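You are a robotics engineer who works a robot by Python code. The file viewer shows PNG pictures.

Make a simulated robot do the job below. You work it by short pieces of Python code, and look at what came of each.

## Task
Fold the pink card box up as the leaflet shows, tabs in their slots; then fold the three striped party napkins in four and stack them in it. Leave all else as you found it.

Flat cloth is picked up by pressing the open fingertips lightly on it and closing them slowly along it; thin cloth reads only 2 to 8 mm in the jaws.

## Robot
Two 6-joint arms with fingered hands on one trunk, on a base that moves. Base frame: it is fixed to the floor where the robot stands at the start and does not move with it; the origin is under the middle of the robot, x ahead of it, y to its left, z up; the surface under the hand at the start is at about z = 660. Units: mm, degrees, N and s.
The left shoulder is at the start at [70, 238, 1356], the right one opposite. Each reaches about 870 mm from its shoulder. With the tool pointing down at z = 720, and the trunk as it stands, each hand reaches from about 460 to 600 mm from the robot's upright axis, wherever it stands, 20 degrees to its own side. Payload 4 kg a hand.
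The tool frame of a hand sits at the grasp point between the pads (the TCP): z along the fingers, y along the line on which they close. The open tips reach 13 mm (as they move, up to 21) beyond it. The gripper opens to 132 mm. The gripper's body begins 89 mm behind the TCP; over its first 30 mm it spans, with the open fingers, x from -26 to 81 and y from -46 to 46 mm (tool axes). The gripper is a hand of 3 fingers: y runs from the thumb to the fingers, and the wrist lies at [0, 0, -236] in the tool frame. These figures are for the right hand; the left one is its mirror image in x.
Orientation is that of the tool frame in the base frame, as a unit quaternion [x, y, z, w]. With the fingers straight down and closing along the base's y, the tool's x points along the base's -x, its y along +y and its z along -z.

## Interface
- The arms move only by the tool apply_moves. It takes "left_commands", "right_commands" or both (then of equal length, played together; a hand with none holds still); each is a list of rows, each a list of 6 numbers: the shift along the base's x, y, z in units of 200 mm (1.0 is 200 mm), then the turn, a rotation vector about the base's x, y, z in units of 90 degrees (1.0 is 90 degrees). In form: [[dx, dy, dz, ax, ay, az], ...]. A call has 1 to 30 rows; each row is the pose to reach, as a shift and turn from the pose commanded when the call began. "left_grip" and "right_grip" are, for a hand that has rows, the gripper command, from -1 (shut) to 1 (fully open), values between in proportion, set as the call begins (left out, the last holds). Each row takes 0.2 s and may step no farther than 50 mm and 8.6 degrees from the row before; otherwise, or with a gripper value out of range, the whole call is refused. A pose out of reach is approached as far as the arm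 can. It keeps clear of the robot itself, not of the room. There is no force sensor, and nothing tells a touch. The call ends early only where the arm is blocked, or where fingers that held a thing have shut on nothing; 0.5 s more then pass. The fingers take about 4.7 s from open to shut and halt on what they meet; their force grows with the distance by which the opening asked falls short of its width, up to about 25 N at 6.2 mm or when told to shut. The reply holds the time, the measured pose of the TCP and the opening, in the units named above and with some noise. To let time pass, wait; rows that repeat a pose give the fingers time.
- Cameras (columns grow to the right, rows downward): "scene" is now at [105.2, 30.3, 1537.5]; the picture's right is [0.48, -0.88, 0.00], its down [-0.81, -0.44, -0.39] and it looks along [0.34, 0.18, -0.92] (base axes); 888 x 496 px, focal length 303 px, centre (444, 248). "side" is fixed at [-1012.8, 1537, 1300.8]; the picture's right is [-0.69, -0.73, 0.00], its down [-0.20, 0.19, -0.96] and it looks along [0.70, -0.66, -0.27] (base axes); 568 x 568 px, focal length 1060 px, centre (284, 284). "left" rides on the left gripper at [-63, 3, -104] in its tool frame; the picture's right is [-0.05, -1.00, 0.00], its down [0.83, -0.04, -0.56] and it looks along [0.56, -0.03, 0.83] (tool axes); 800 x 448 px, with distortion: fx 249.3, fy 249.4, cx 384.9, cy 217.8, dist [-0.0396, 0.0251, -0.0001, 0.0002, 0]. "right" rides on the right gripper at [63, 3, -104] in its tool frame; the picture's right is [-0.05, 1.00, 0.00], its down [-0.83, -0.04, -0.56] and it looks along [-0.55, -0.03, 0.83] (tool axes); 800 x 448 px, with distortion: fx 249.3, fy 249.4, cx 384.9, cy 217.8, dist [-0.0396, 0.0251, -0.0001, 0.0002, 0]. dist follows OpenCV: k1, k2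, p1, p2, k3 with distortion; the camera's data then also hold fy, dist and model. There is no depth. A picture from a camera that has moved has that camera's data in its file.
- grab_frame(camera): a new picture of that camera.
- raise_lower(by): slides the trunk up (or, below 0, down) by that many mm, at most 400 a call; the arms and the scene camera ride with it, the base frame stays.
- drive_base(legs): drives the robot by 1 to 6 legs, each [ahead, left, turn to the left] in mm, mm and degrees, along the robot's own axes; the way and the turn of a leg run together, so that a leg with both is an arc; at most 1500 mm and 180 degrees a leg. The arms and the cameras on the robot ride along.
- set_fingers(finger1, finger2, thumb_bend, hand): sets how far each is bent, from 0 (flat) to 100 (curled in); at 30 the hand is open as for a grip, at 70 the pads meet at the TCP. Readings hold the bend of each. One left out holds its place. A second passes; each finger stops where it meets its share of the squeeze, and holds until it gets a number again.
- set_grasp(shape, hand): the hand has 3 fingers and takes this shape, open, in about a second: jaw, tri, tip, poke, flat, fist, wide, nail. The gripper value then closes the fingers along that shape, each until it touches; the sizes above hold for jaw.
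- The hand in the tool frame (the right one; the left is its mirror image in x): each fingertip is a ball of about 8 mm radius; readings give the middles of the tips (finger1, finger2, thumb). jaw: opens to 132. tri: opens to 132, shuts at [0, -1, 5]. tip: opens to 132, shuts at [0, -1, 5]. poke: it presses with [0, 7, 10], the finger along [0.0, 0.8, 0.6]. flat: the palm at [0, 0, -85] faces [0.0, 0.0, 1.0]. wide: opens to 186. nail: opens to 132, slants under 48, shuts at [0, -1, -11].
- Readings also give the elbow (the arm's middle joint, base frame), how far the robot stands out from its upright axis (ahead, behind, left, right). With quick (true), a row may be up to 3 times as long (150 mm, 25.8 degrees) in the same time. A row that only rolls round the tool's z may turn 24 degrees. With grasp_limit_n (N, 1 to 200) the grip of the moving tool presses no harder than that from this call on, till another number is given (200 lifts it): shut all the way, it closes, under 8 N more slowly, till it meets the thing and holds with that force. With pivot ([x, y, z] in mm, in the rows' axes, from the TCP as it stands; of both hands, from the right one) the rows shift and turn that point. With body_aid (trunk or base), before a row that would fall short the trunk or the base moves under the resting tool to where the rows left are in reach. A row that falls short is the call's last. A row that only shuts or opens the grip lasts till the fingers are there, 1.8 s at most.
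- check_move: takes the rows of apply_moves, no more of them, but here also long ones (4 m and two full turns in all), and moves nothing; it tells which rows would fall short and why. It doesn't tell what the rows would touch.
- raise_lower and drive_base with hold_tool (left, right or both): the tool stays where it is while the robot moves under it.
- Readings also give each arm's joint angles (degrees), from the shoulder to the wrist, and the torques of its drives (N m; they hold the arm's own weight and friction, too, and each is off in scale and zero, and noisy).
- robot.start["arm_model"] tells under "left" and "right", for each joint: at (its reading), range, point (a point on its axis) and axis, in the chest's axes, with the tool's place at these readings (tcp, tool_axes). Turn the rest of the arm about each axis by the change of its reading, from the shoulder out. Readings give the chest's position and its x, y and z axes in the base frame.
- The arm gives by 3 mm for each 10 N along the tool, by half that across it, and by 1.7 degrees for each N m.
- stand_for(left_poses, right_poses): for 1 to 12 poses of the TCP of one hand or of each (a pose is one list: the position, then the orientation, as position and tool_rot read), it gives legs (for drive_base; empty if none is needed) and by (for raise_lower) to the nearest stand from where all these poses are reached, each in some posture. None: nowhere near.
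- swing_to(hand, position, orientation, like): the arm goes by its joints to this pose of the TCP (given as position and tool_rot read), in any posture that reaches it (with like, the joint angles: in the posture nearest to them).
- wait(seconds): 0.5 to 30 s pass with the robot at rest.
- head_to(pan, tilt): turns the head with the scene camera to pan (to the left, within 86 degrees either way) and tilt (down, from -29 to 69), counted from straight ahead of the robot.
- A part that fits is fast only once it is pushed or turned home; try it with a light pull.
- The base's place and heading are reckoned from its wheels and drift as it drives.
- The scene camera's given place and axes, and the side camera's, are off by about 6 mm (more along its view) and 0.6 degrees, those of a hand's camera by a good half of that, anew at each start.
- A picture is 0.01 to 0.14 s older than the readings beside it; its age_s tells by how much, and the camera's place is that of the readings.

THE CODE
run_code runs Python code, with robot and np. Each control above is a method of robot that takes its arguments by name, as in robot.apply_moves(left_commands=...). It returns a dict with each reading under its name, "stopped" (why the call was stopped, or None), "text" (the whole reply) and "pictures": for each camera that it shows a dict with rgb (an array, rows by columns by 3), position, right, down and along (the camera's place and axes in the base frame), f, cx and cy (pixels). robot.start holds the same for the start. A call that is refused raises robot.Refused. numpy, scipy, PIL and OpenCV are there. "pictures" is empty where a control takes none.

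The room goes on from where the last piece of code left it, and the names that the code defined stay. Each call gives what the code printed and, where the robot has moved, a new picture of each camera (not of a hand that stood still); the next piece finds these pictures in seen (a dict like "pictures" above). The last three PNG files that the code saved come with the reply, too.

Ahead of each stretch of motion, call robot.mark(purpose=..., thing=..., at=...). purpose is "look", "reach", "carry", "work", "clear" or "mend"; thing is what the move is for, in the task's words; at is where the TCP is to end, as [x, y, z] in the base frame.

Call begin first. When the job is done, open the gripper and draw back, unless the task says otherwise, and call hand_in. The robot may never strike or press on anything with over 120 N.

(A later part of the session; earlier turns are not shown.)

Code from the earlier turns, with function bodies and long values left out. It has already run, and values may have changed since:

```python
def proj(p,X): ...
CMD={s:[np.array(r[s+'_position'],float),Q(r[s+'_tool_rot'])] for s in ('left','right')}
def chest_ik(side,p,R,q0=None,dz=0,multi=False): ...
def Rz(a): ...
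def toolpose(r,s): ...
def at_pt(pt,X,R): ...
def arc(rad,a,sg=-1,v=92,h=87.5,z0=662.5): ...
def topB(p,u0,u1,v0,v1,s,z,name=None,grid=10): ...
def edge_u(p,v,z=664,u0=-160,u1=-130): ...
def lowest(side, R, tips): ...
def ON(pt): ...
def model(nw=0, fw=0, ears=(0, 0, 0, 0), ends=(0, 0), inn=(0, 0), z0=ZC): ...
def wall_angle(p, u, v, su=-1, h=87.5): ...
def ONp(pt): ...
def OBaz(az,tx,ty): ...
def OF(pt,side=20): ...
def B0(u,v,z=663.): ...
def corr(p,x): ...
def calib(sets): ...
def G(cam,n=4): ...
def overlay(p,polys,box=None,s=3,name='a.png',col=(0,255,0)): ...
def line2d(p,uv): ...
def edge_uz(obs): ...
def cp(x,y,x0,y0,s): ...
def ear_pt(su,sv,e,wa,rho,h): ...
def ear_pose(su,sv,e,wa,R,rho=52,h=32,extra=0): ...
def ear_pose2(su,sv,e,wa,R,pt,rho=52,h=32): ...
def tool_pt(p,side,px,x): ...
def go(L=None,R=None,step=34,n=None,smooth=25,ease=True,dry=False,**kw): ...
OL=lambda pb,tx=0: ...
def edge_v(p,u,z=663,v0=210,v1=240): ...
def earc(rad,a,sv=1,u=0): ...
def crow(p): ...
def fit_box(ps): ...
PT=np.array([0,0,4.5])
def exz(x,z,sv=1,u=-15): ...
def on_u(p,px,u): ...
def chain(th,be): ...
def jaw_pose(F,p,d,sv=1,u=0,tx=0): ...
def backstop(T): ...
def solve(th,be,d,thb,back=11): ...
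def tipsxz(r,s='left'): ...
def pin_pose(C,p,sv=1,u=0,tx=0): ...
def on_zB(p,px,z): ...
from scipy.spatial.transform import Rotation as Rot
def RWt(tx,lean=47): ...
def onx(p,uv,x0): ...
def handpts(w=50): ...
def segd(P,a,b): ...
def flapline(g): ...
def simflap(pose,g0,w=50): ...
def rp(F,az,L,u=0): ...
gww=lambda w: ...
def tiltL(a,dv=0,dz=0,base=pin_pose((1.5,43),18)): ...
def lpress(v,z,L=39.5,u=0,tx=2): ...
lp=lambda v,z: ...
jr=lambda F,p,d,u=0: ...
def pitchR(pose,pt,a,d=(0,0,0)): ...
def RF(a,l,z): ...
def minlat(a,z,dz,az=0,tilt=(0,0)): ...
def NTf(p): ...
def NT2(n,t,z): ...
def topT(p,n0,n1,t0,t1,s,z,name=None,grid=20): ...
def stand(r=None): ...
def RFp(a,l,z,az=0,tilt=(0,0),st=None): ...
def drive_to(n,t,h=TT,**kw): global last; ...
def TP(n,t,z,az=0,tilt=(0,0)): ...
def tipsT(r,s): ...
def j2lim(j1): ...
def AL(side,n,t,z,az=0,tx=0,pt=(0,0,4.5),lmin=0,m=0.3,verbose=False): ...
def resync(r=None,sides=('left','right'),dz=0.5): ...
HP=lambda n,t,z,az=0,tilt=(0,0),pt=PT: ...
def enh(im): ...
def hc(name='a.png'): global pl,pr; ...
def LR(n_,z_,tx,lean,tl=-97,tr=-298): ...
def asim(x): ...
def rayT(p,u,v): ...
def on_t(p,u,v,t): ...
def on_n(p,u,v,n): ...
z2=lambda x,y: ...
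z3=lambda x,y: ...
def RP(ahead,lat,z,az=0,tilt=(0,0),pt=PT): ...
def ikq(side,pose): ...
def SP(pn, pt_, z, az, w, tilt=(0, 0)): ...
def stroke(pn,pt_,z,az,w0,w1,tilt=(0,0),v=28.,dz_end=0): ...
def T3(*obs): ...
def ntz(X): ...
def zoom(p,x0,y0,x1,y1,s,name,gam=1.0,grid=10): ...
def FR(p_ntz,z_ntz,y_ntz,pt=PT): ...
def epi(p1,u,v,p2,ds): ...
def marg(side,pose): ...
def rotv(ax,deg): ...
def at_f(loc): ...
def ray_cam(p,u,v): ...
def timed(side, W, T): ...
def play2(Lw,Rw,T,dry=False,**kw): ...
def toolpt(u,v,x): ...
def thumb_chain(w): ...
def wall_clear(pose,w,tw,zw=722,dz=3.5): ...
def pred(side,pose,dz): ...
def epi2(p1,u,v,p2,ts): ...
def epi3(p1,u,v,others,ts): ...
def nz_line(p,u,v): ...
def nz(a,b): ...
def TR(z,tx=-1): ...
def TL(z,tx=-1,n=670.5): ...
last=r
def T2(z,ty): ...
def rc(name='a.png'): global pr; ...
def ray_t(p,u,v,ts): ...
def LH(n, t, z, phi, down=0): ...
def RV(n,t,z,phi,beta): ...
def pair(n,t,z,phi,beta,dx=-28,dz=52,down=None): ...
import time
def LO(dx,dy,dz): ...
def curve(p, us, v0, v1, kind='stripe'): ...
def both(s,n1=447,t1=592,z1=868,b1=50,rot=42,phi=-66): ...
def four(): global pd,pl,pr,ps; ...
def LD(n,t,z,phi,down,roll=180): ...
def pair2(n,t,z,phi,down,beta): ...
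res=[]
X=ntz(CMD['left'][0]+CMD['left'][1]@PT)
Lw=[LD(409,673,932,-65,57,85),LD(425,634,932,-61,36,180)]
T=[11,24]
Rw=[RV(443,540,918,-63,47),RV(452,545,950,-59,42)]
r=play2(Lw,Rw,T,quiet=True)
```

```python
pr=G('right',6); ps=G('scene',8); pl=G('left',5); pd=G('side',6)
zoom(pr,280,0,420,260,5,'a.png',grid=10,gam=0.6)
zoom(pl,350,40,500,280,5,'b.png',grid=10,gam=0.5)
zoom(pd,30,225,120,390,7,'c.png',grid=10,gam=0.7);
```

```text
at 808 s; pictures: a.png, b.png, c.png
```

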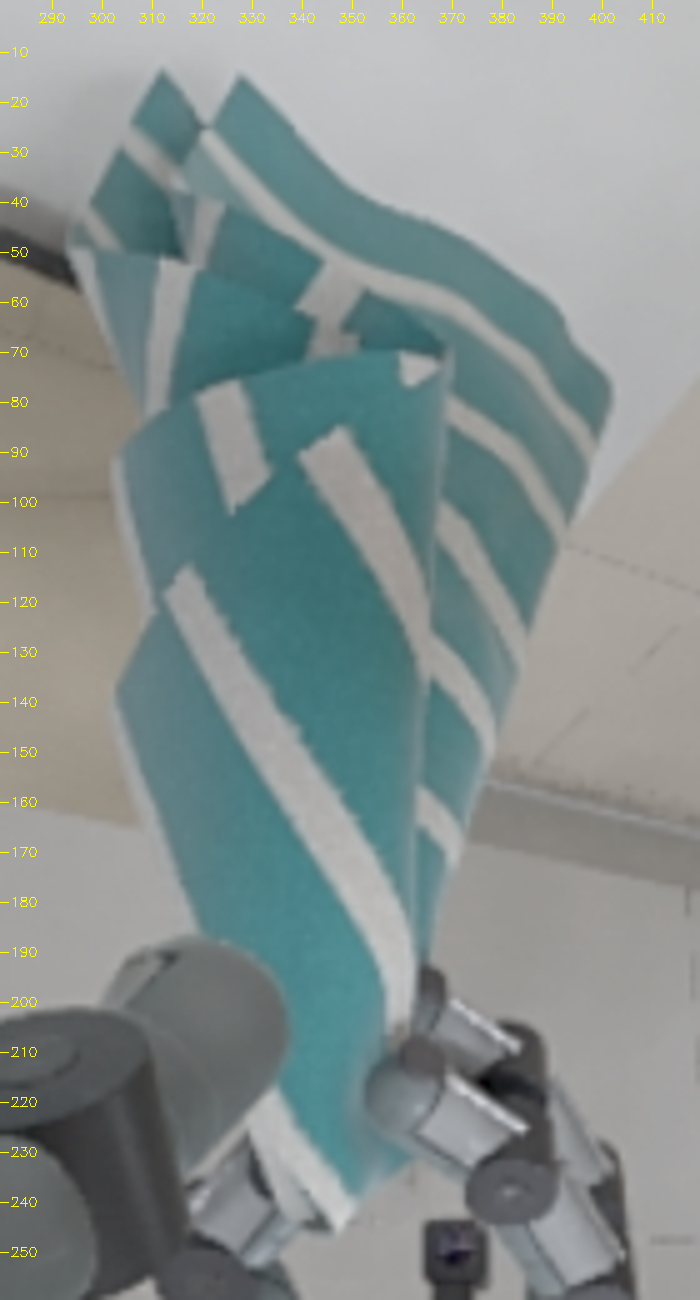

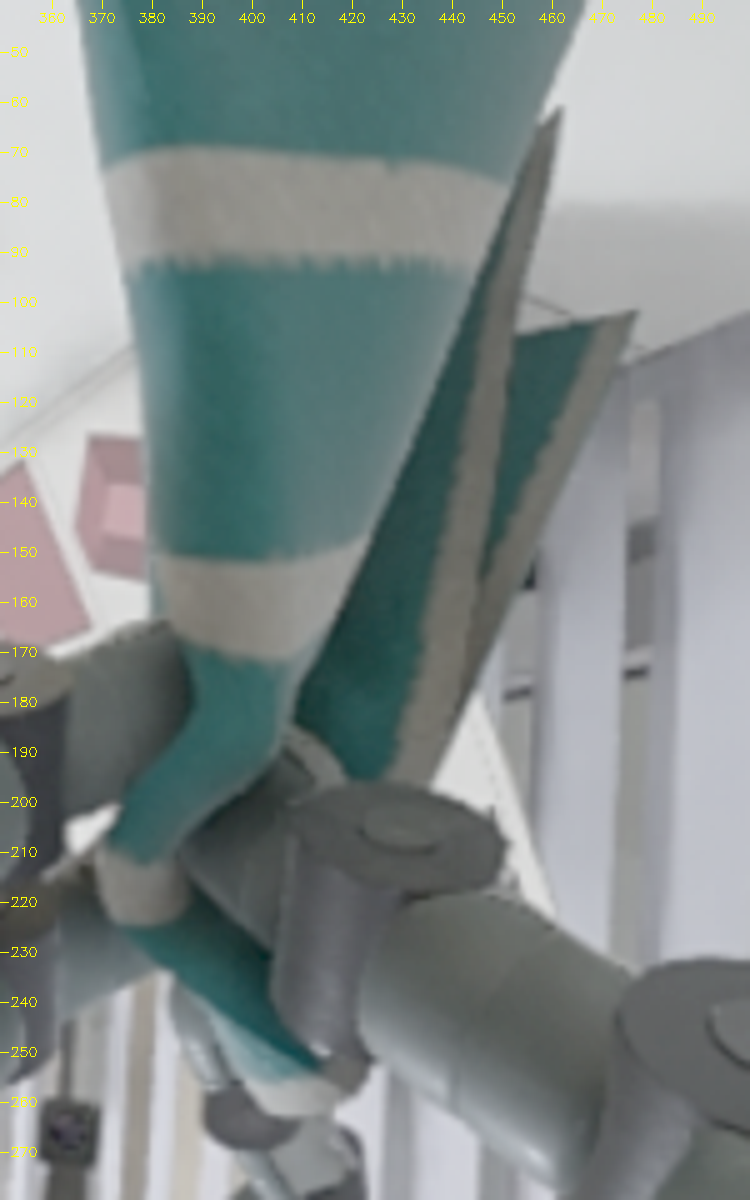

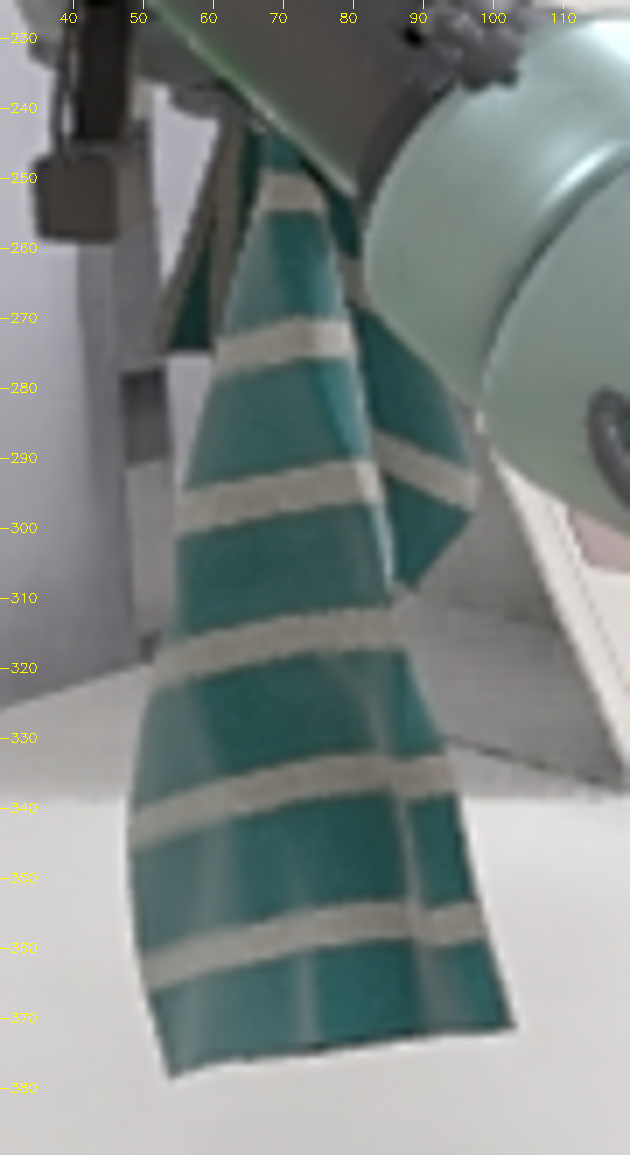

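```python
P={}
for nm,obs in (('inner-',[(pr,302.5,138),(pl,477,102),(pd,52,275)]),('outer-',[(pr,302,91),(pl,462,61)]),('tube end',[(pr,348,246),(pl,408,262)]),
               ('pleat',[(pr,368,70),(pd,97,297)]),('pleat2',[(pr,368,70),(ps,552,179)]),('cornerA',[(pr,312,14),(pd,53.5,378.5)]),('cornerB',[(pr,328,15),(pd,53.5,378.5)])):
    X,e=T3(*obs); P[nm]=ntz(X); print(nm,P[nm].round(),[x.tolist() for x in e])
print(np.linalg.norm(P['inner-']-P['tube end']),np.linalg.norm(P['outer-']-P['tube end']),np.linalg.norm(P['outer-']-P['inner-']))
for k in ('inner-','outer-'): print(k,proj(ps,NT2(*P[k])).round(1))
```

```text
inner- [478. 644. 868.] [[-0.0, 0.6], [-2.5, 2.8], [-0.6, 1.2]]
outer- [483. 628. 830.] [[0.8, -0.3], [1.0, 0.5]]
tube end [434. 645. 960.] [[0.1, -1.0], [0.1, 1.9]]
pleat [440. 586. 827.] [[0.2, -0.1], [-0.1, 0.0]]
pleat2 [446. 585. 836.] [[-5.9, 5.1], [0.9, 2.3]]
cornerA [474. 655. 703.] [[-0.3, 0.2], [0.3, 0.1]]
cornerB [463. 655. 703.] [[-6.3, 3.8], [5.1, 1.5]]
102.04342212999327 139.13910305877357 40.35381022902302
inner- [538.2 153.2]
outer- [540.4 164.5]
at 808 s; pictures: none, as the robot has not moved
```

```python
print(np.array(last['chest position']), ntz(np.array(last['chest position'])))
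res=[]
for phi in (-80,-90,-100):
  for down in (20,34):
    for n in (290,330,370):
      for t in (580,620):
        for z in (1060,1110):
          Lq=LD(n,t,z,phi,down); a=marg('left',Lq)
          if a[0]>0.5: continue
          d=Rz(phi+61)@np.array([26,23,-209.]); X=np.array([n,t,z])+d
          best=None
          for ph2,be in ((-55,82),(-65,82),(-55,70),(-65,70)):
              b=marg('right',RV(*X,ph2,be))
              if b[0]<0.5 and b[2][6]>0: best=(ph2,be,b); break
          if best: res.append((min(a[1],best[2][1],171-abs(a[2][6]),115+a[2][5],171-best[2][2][6],115+best[2][2][5]),phi,down,n,t,z,a,best))
res.sort(key=lambda x:-x[0])
for x in res[:14]: print(x)
```

```text
[-228.3  553.2 1245.6] [-145.   580.6 1245.6]
(10.0, -90, 20, 370, 580, 1110, (0.0, 10.6, [33.0, -2.0, 0.0, 101.0, 73.0, -104.0, -138.0]), (-65, 70, (0.0, 13.2, [53.0, -4.0, 0.0, 25.0, 63.0, -105.0, 161.0])))
(9.7, -90, 20, 370, 620, 1110, (0.0, 18.4, [33.0, 5.0, 0.0, 101.0, 81.0, -103.0, -138.0]), (-65, 70, (0.0, 9.7, [57.0, -7.0, 0.0, 17.0, 61.0, -100.0, 159.0])))
(9.1, -80, 20, 370, 620, 1110, (0.0, 17.1, [28.0, 6.0, 0.0, 110.0, 75.0, -96.0, -131.0]), (-65, 70, (0.0, 9.1, [56.0, -8.0, 0.0, 19.0, 61.0, -101.0, 160.0])))
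(8.6, -90, 20, 330, 620, 1060, (0.0, 16.3, [22.0, 6.0, 0.0, 108.0, 81.0, -101.0, -141.0]), (-65, 70, (0.0, 8.6, [43.0, -8.0, 0.0, 34.0, 60.0, -102.0, 161.0])))
(8.0, -90, 20, 330, 620, 1110, (0.0, 17.9, [28.0, 7.0, 0.0, 110.0, 83.0, -103.0, -133.0]), (-65, 82, (0.0, 10.2, [44.0, -6.0, 0.0, 32.0, 72.0, -106.0, 163.0])))
(7.9, -80, 20, 330, 620, 1060, (0.0, 16.1, [16.0, 7.0, 0.0, 117.0, 75.0, -94.0, -135.0]), (-65, 70, (0.0, 7.9, [42.0, -8.0, 0.0, 35.0, 60.0, -102.0, 162.0])))
(7.5, -80, 20, 370, 580, 1110, (0.0, 7.5, [28.0, -4.0, 0.0, 110.0, 66.0, -100.0, -132.0]), (-65, 70, (0.0, 12.6, [52.0, -4.0, 0.0, 26.0, 63.0, -105.0, 162.0])))
(7.2, -90, 20, 290, 620, 1060, (0.0, 17.0, [16.0, 8.0, 0.0, 117.0, 82.0, -100.0, -138.0]), (-65, 82, (0.0, 7.2, [36.0, -7.0, 0.0, 37.0, 71.0, -106.0, 160.0])))
(7.2, -90, 20, 330, 580, 1060, (0.0, 7.2, [22.0, -3.0, 0.0, 108.0, 72.0, -104.0, -142.0]), (-65, 70, (0.0, 11.9, [41.0, -4.0, 0.0, 37.0, 62.0, -106.0, 161.0])))
(7.0, -80, 20, 330, 620, 1110, (0.0, 17.3, [23.0, 7.0, 0.0, 119.0, 77.0, -96.0, -127.0]), (-65, 82, (0.0, 9.5, [44.0, -7.0, 0.0, 33.0, 72.0, -106.0, 164.0])))
(6.5, -80, 20, 290, 620, 1060, (0.0, 17.7, [10.0, 9.0, 0.0, 125.0, 76.0, -93.0, -133.0]), (-65, 82, (0.0, 6.5, [35.0, -7.0, 0.0, 38.0, 70.0, -106.0, 160.0])))
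(6.0, -100, 20, 290, 620, 1060, (0.0, 15.6, [22.0, 6.0, 0.0, 108.0, 86.0, -109.0, -143.0]), (-65, 82, (0.0, 7.8, [36.0, -6.0, 0.0, 37.0, 71.0, -106.0, 160.0])))
(6.0, -100, 20, 330, 620, 1060, (0.0, 15.9, [28.0, 5.0, 0.0, 99.0, 84.0, -109.0, -147.0]), (-65, 70, (0.0, 9.2, [43.0, -7.0, 0.0, 34.0, 60.0, -103.0, 161.0])))
(5.8, -90, 20, 290, 580, 1060, (0.0, 5.8, [16.0, -3.0, 0.0, 117.0, 72.0, -105.0, -139.0]), (-65, 82, (0.0, 10.7, [35.0, -3.0, 0.0, 40.0, 73.0, -109.0, 160.0])))
at 808 s; pictures: none, as the robot has not moved
```

```python
res=[]
for z in (1130,1190):
 for n in (290,330):
  for t in (620,660):
    Lq=LD(n,t,z,-92,24); a=marg('left',Lq)
    X=np.array([n,t,z])+Rz(-31)@np.array([26,23,-209.])
    print('L',n,t,z,a)
    for ph2,be in ((-55,90),(-65,90),(-55,105),(-65,105),(-65,118)):
        b=marg('right',RV(*X,ph2,be))
        if b[0]<0.5: print('    R',ph2,be,b)
```

```text
L 290 620 1130 (0.0, 17.7, [29.0, 6.0, 0.0, 119.0, 84.0, -108.0, -125.0])
    R -65 90 (0.0, 5.8, [32.0, -7.0, 0.0, 50.0, 81.0, -110.0, 172.0])
    R -65 105 (0.0, 9.1, [41.0, -7.0, 0.0, 22.0, 91.0, -112.0, 157.0])
L 290 660 1130 (0.0, 29.1, [28.0, 18.0, 0.0, 118.0, 94.0, -103.0, -127.0])
    R -65 90 (0.0, 2.3, [34.0, -11.0, 0.0, 47.0, 78.0, -107.0, 171.0])
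L 330 620 1130 (0.0, 18.1, [33.0, 5.0, 0.0, 109.0, 81.0, -108.0, -130.0])
    R -65 90 (0.0, 10.7, [48.0, -6.0, 0.0, 22.0, 79.0, -108.0, 159.0])
L 330 660 1130 (0.0, 27.2, [33.0, 14.0, 0.0, 108.0, 90.0, -105.0, -131.0])
L 290 620 1190 (0.0, 20.8, [38.0, 6.0, 0.0, 118.0, 87.0, -110.0, -116.0])
    R -65 118 (0.0, 5.1, [35.0, -9.0, 0.0, 34.0, 105.0, -114.0, 169.0])
L 290 660 1190 (0.0, 32.0, [37.0, 18.0, 0.0, 117.0, 97.0, -104.0, -118.0])
    R -65 118 (0.0, 2.8, [39.0, -12.0, 0.0, 26.0, 102.0, -112.0, 164.0])
L 330 620 1190 (0.0, 20.9, [42.0, 5.0, 0.0, 109.0, 84.0, -110.0, -122.0])
    R -65 105 (0.0, 10.0, [47.0, -7.0, 0.0, 24.0, 94.0, -112.0, 165.0])
L 330 660 1190 (0.0, 29.9, [42.0, 14.0, 0.0, 108.0, 93.0, -107.0, -123.0])
at 808 s; pictures: none, as the robot has not moved
```

```python
for ph,be in ((-60,84),(-60,92),(-66,84),(-66,92)):
    a=np.radians(ph); u=np.array([np.cos(a),np.sin(a),0]); g=np.array([322,624,916.])
    print(ph,be,marg('right',RV(*g,ph,be)),marg('right',RV(*(g+75*u),ph,be)))
Lw=[LD(370,632,1030,-78,31),LD(285,616,1125,-98,24)]
Rw=[RV(415,535,935,-61,62),RV(356,552,916,-63,88)]
T=[7,14]
for a,b in list(zip(timed('left',Lw,T),timed('right',Rw,T)))[1::2]: print(marg('left',a),marg('right',b))
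play2(Lw,Rw,T,dry=True)
```

```text
-60 84 (0.0, 6.3, [36.0, -8.0, 0.0, 48.0, 74.0, -114.0, 170.0]) (2.6, 16.1, [60.0, -1.0, 0.0, 2.0, 70.0, -112.0, 147.0])
-60 92 (0.0, 8.0, [39.0, -7.0, 0.0, 36.0, 80.0, -114.0, 165.0]) (10.7, 16.3, [56.0, -0.0, 0.0, 6.0, 77.0, -115.0, 149.0])
-66 84 (9.4, 5.6, [32.0, -7.0, 0.0, 53.0, 77.0, -110.0, 172.0]) (0.0, 15.0, [37.0, 1.0, 0.0, 46.0, 81.0, -113.0, 170.0])
-66 92 (0.0, 6.0, [31.0, -6.0, 0.0, 49.0, 83.0, -110.0, 171.0]) (0.0, 16.3, [41.0, 1.0, 0.0, 34.0, 86.0, -114.0, 164.0])
(0.0, 8.8, [18.0, -1.0, 0.0, 105.0, 48.0, -92.0, -140.0]) (0.0, 12.9, [61.0, -4.0, 0.0, 33.0, 44.0, -112.0, 164.0])
(0.0, 11.0, [20.0, 1.0, 0.0, 107.0, 54.0, -96.0, -139.0]) (0.0, 14.6, [59.0, -2.0, 0.0, 33.0, 49.0, -113.0, 164.0])
(0.0, 12.9, [22.0, 3.0, 0.0, 109.0, 60.0, -100.0, -138.0]) (0.0, 15.8, [56.0, -1.0, 0.0, 33.0, 55.0, -114.0, 164.0])
(0.0, 14.6, [24.0, 4.0, 0.0, 110.0, 66.0, -103.0, -136.0]) (0.0, 16.8, [54.0, 0.0, 0.0, 32.0, 61.0, -114.0, 164.0])
(0.0, 16.0, [26.0, 5.0, 0.0, 111.0, 73.0, -106.0, -134.0]) (0.0, 17.4, [52.0, 1.0, 0.0, 31.0, 68.0, -114.0, 163.0])
(0.0, 16.4, [28.0, 5.0, 0.0, 113.0, 80.0, -109.0, -132.0]) (0.3, 17.6, [48.0, 1.0, 0.0, 30.0, 74.0, -115.0, 162.0])
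(0.0, 15.9, [30.0, 4.0, 0.0, 115.0, 86.0, -112.0, -129.0]) (3.9, 17.1, [45.0, 0.0, 0.0, 29.0, 80.0, -115.0, 161.0])
Traceback (most recent call last):
  File "code387", line 8, in <module>
    play2(Lw,Rw,T,dry=True)
    ~~~~~^^^^^^^^^^^^^^^^^^
  File "code228", line 18, in play2
    if 'short' in t: raise RuntimeError('not moved: '+t.split('\n')[0])
                     ^^^^^^^^^^^^^^^^^^^^^^^^^^^^^^^^^^^^^^^^^^^^^^^^^^
RuntimeError: not moved: right hand would fall short: row 12, 13, 14 (row 12: joint 5 at its end (1 is at the shoulder); short by 11.0 mm and 4.0 degrees; the last pose is in reach with the trunk moved by -250.0 mm; with body_aid the robot looks for a place from which the rows are in reach)
at 808 s; pictures: scene, side
```

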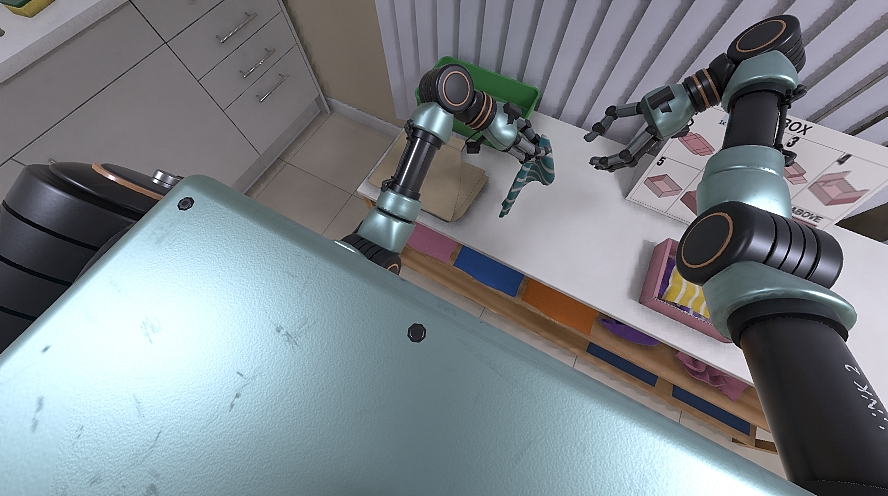

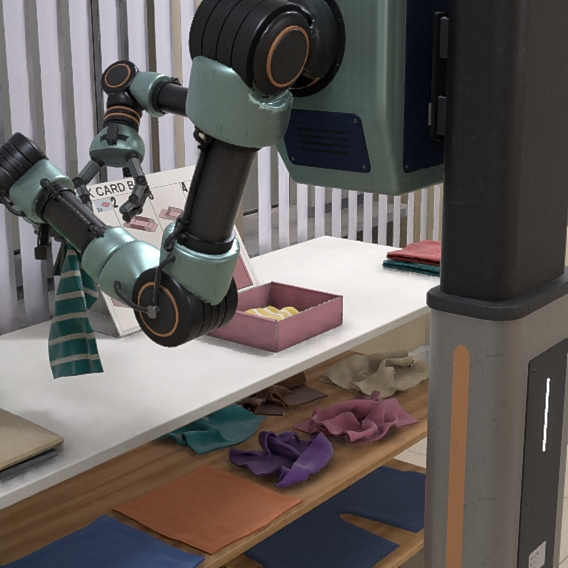

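```python
def mm(side,pose,q0):
    e,q=chest_ik(side,*pose,q0=q0)
    return min(q[1]-j2lim(q[0]),115+q[5],172-abs(q[6]),(q[3]-11)/2)-3*e,q
q0=[40,-4,0,40,75,-108,163]; res=[]
for n in (300,320,340):
  for t in (620,645):
    for z in (860,885,910):
      for ph in (-66,-72,-78):
        for be in (78,88):
          a=np.radians(ph); u=np.array([np.cos(a),np.sin(a),0]); g=np.array([n,t,z*1.]); d=u*np.sin(np.radians(be))+[0,0,np.cos(np.radians(be))]
          m1,q1=mm('right',RV(*g,ph,be),q0); m2,q2=mm('right',RV(*(g+70*d),ph,be),q0)
          res.append((round(min(m1,m2),1),n,t,z,ph,be,q1.round().tolist(),q2.round().tolist()))
res.sort(key=lambda x:-x[0])
for x in res[:12]: print(x)
```

```text
(np.float64(6.2), 320, 620, 860, -72, 88, [27.0, -5.0, 0.0, 48.0, 80.0, -103.0, 165.0], [33.0, 2.0, 0.0, 39.0, 84.0, -108.0, 161.0])
(np.float64(6.2), 340, 645, 860, -72, 88, [35.0, -7.0, 0.0, 36.0, 78.0, -100.0, 160.0], [42.0, -1.0, 0.0, 23.0, 80.0, -105.0, 154.0])
(np.float64(6.1), 340, 620, 860, -72, 88, [34.0, -5.0, 0.0, 38.0, 79.0, -103.0, 161.0], [42.0, 2.0, 0.0, 23.0, 81.0, -107.0, 154.0])
(np.float64(6.1), 340, 620, 860, -78, 88, [26.0, -4.0, 0.0, 50.0, 82.0, -98.0, 166.0], [30.0, 3.0, 0.0, 45.0, 87.0, -103.0, 164.0])
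(np.float64(5.8), 340, 645, 860, -66, 78, [37.0, -9.0, 0.0, 40.0, 67.0, -103.0, 163.0], [44.0, -2.0, 0.0, 31.0, 70.0, -107.0, 160.0])
(np.float64(5.7), 340, 620, 860, -66, 78, [36.0, -6.0, 0.0, 42.0, 69.0, -106.0, 164.0], [44.0, 0.0, 0.0, 32.0, 71.0, -109.0, 159.0])
(np.float64(4.9), 340, 645, 885, -72, 88, [31.0, -7.0, 0.0, 46.0, 79.0, -102.0, 167.0], [37.0, -1.0, 0.0, 38.0, 83.0, -106.0, 164.0])
(np.float64(4.6), 300, 620, 860, -72, 88, [22.0, -5.0, 0.0, 56.0, 80.0, -104.0, 167.0], [27.0, 2.0, 0.0, 49.0, 85.0, -108.0, 165.0])
(np.float64(4.6), 320, 645, 885, -66, 88, [33.0, -8.0, 0.0, 44.0, 77.0, -107.0, 165.0], [41.0, -2.0, 0.0, 31.0, 79.0, -110.0, 160.0])
(np.float64(4.5), 340, 620, 885, -72, 88, [31.0, -5.0, 0.0, 48.0, 81.0, -104.0, 168.0], [37.0, 2.0, 0.0, 38.0, 84.0, -108.0, 163.0])
(np.float64(4.3), 340, 645, 910, -66, 88, [37.0, -8.0, 0.0, 42.0, 78.0, -107.0, 168.0], [46.0, -2.0, 0.0, 26.0, 80.0, -111.0, 160.0])
(np.float64(4.0), 320, 620, 860, -66, 78, [30.0, -6.0, 0.0, 51.0, 69.0, -107.0, 167.0], [36.0, 0.0, 0.0, 45.0, 73.0, -111.0, 165.0])
at 808 s; pictures: none, as the robot has not moved
```

```python
Lw=[LD(370,632,1005,-79,32),LD(300,620,1071,-101,27)]
Rw=[RV(415,532,905,-65,63),RV(362,548,864,-72,88)]
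T=[7,14]
for a,b in list(zip(timed('left',Lw,T),timed('right',Rw,T)))[1::4]: print(marg('left',a),marg('right',b))
play2(Lw,Rw,T,dry=True)
robot.mark(purpose='mend',thing='teal striped napkin: take its two level corners with the right hand',at=Rw[-1][0].round().tolist())
r=play2(Lw,Rw,T,quiet=True)
print(tipsT(r,'left'),tipsT(r,'right'),r['right_width'])
time.sleep(2)
four()
```

```text
(0.0, 8.6, [18.0, -1.0, 0.0, 104.0, 48.0, -91.0, -141.0]) (0.0, 13.2, [59.0, -4.0, 0.0, 34.0, 44.0, -111.0, 164.0])
(0.0, 12.3, [21.0, 3.0, 0.0, 107.0, 59.0, -99.0, -141.0]) (0.0, 16.8, [53.0, 0.0, 0.0, 34.0, 56.0, -110.0, 164.0])
(0.0, 14.5, [24.0, 4.0, 0.0, 107.0, 70.0, -107.0, -141.0]) (0.0, 18.7, [47.0, 2.0, 0.0, 31.0, 69.0, -108.0, 161.0])
(2.2, 14.2, [28.0, 3.0, 0.0, 108.0, 80.0, -115.0, -140.0]) (0.0, 18.3, [42.0, 2.0, 0.0, 24.0, 81.0, -107.0, 154.0])
in reach
[[298.8, 624.9, 1058.4], [296.7, 615.0, 1079.9], [307.5, 618.7, 1069.8]] [[333.6, 538.5, 855.7], [333.0, 539.0, 879.6], [391.4, 555.7, 868.4]] 43.5
at 813 s; pictures: scene, right, left, side, a.png, b.png, c.png
```

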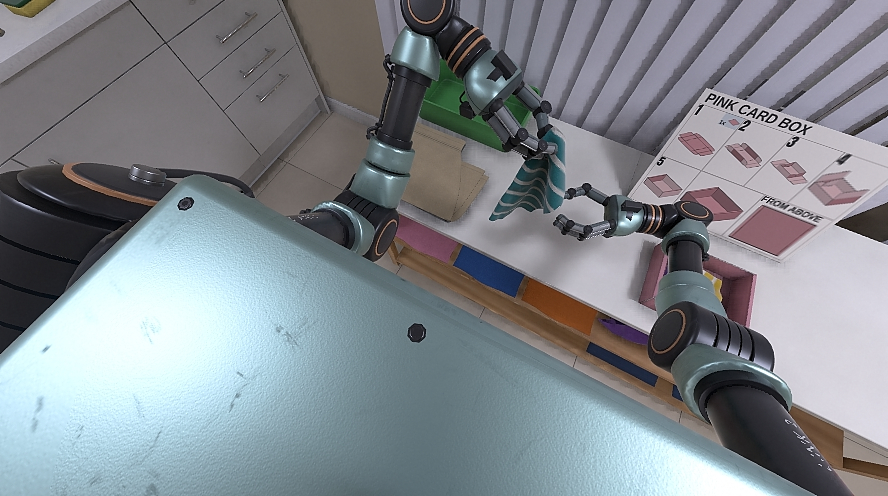

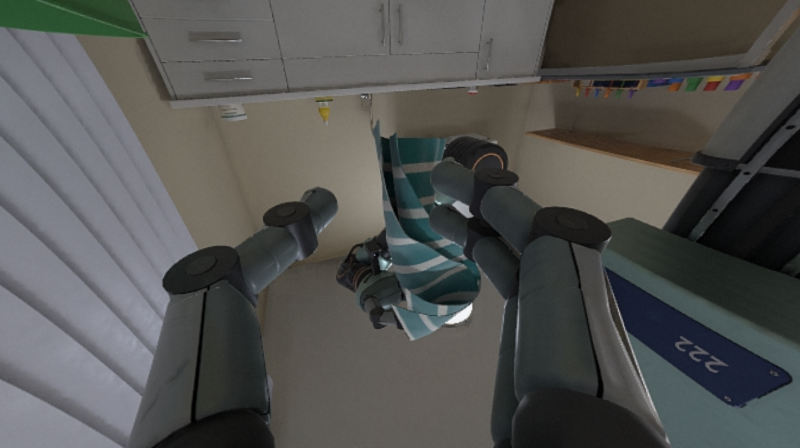

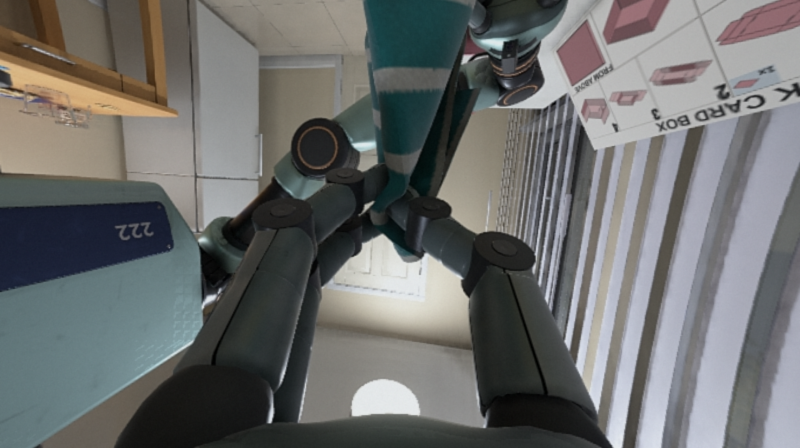

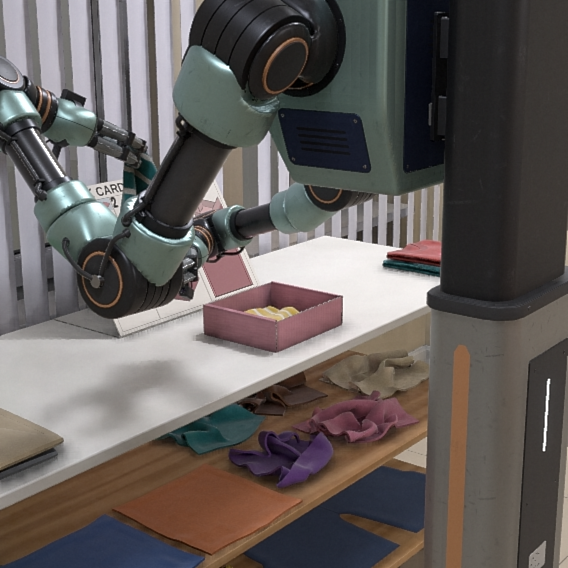

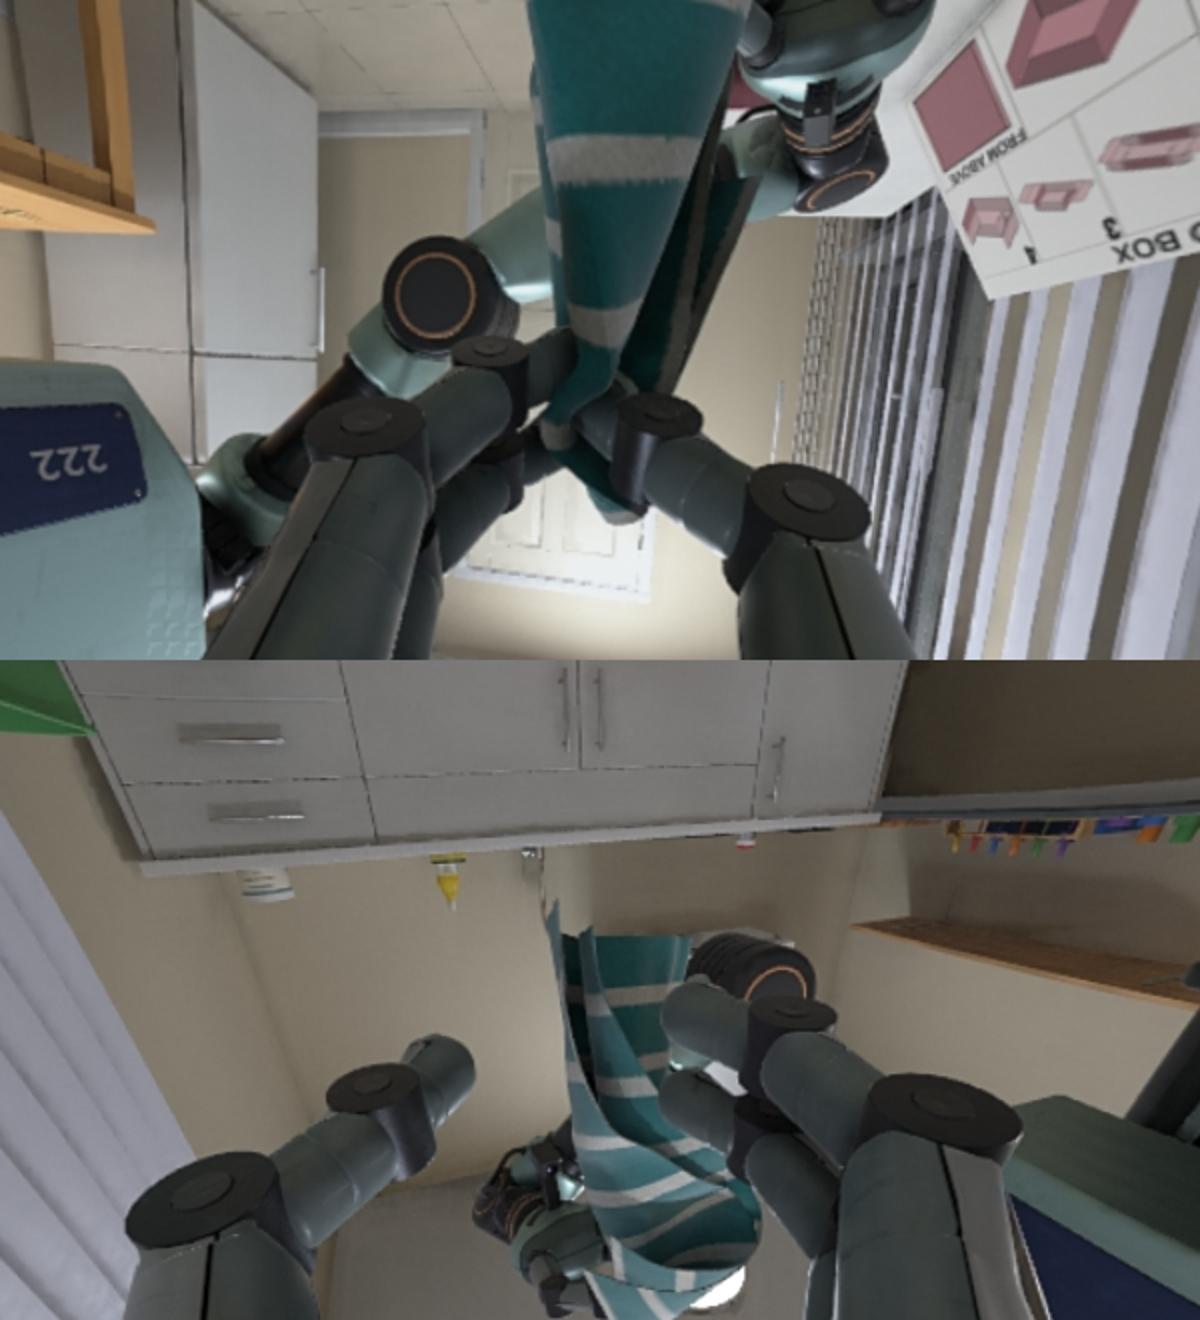

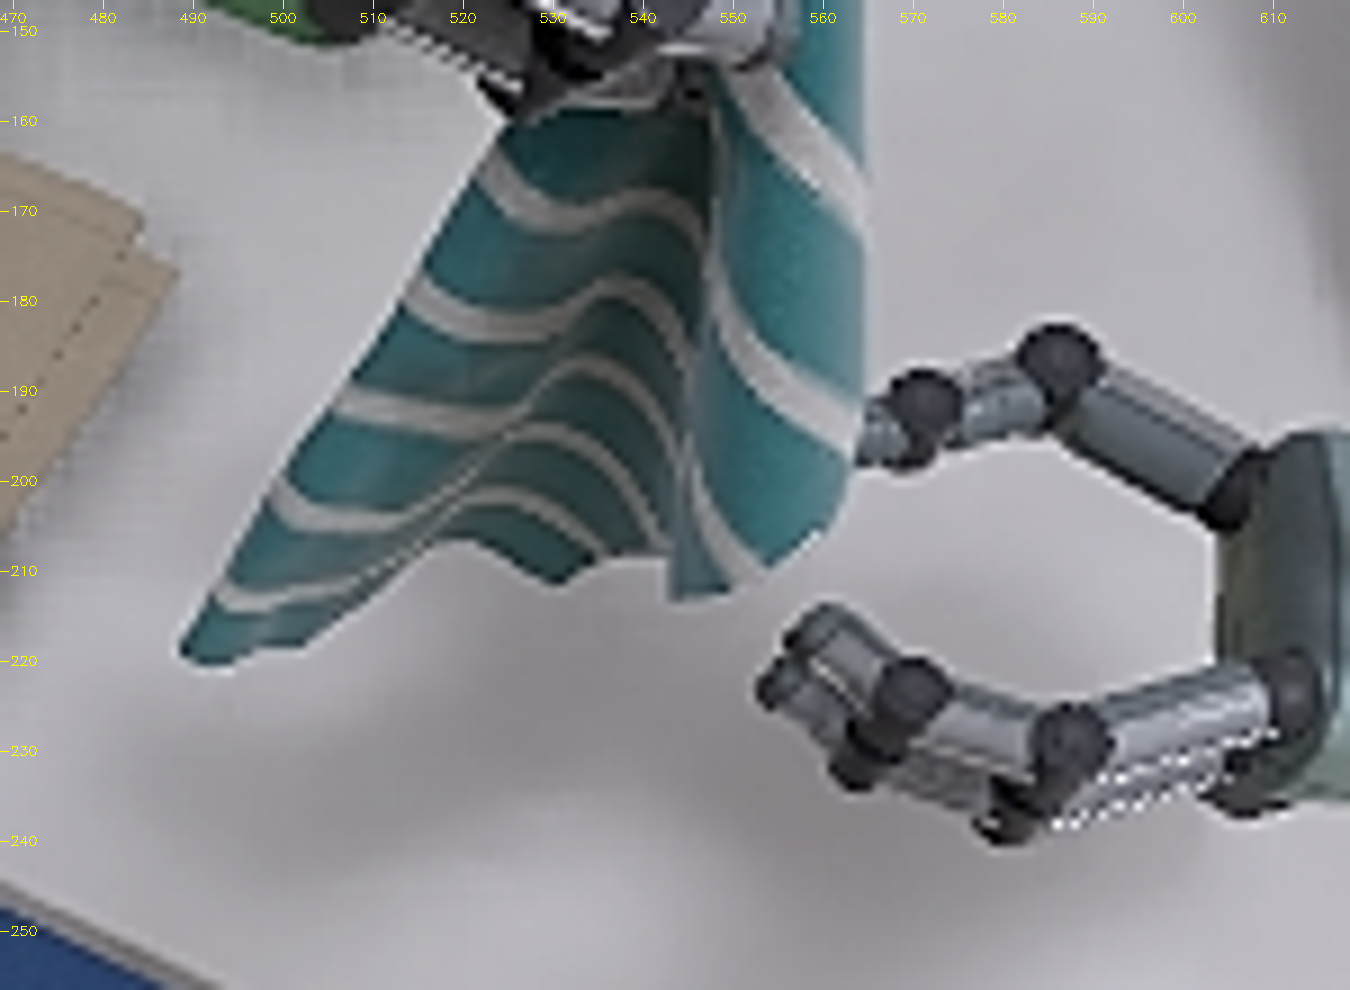

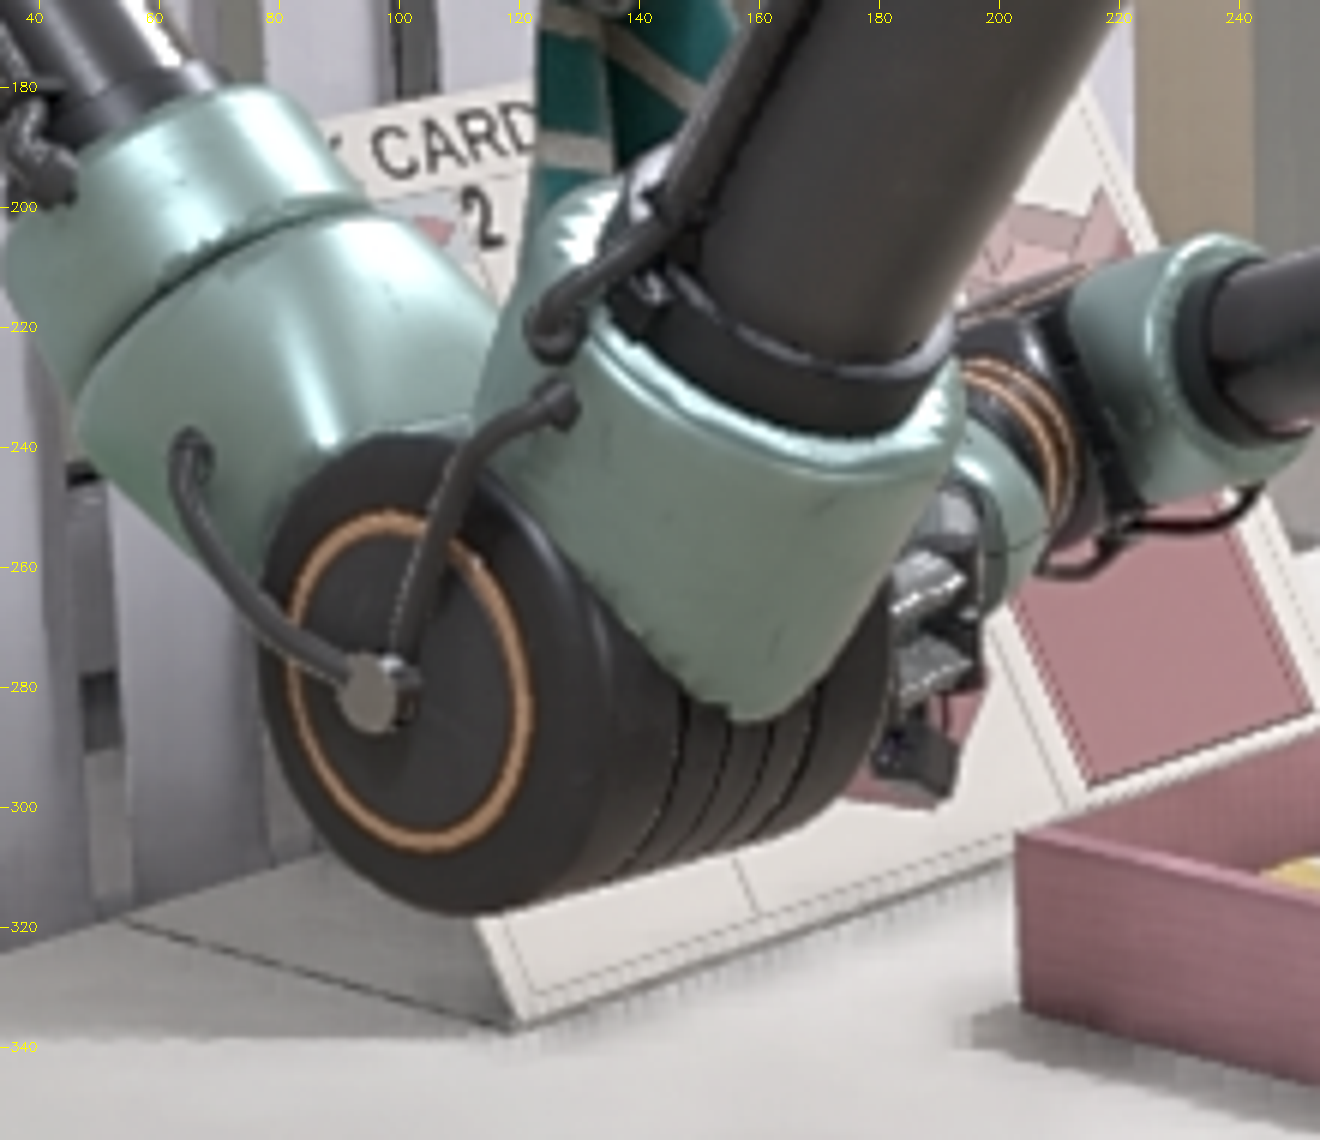

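```python
pr=G('right',8); ps=G('scene',8); prA=pr
zoom(pr,350,105,460,290,6,'a.png',grid=10,gam=0.6)
zoom(ps,500,185,560,225,18,'b.png',grid=5,gam=0.8)
Pr,Rr=toolpose(last,'right')
X,e=T3((pr,395.5,133),(ps,530.5,211.3)); print(ntz(X),e,(Rr.T@(X-Pr)).round(1))
X,e=T3((pr,378.5,120),(ps,530.5,211.3)); print(ntz(X),e,(Rr.T@(X-Pr)).round(1))
```

```text
[338.5 600.3 847.1] [array([-1.4,  1.1]), array([-0.1,  0.5])] [17.9  6.2 63.1]
[347.8 600.4 836.8] [array([ 1.3, -1. ]), array([ 0.1, -0.4])] [28.4 -2.6 61.1]
at 813 s; pictures: a.png, b.png
```

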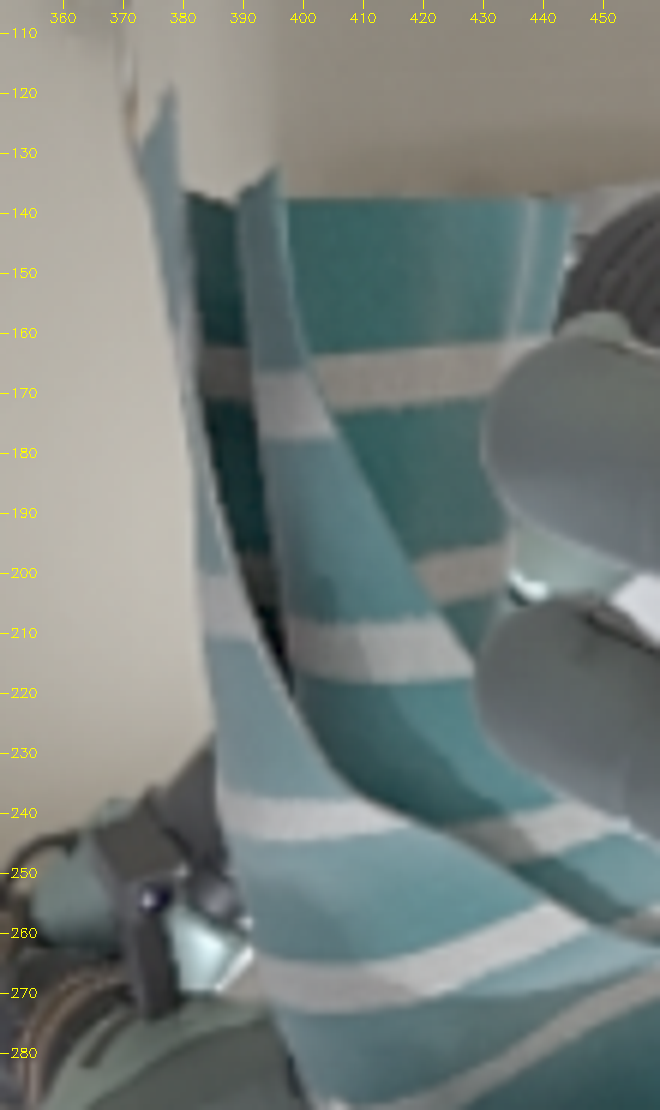

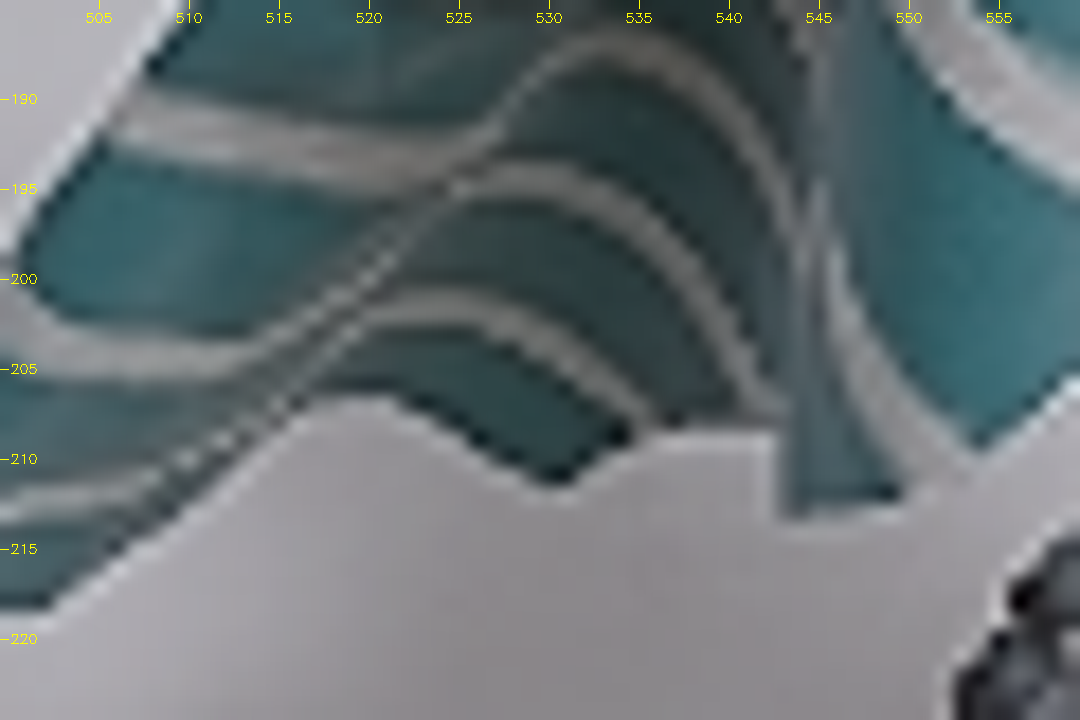

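```python
Rb=[CMD['right'][0].copy(),CMD['right'][1].copy()]
def RO(dx,dy,dz): return (Rb[0]+Rb[1]@np.array([dx,dy,dz],float),Rb[1])
print(marg('right',RO(0,3,40)),marg('right',RO(0,3,79)))
robot.mark(purpose='mend',thing='teal striped napkin: take its two level corners with the right hand',at=RO(0,3,79)[0].round().tolist())
r=play2(None,[RO(0,3,40)],[4],rg=gww(32),quiet=True)
time.sleep(0.7)
pr=G('right',8)
zoom(pr,320,105,460,300,6,'a.png',grid=10,gam=0.6);
```

```text
(0.0, 12.5, [35.0, -1.0, 0.0, 36.0, 81.0, -105.0, 160.0]) (0.0, 7.6, [32.0, -5.0, 0.0, 41.0, 79.0, -103.0, 162.0])
at 815 s; pictures: scene, right, side, a.png
```

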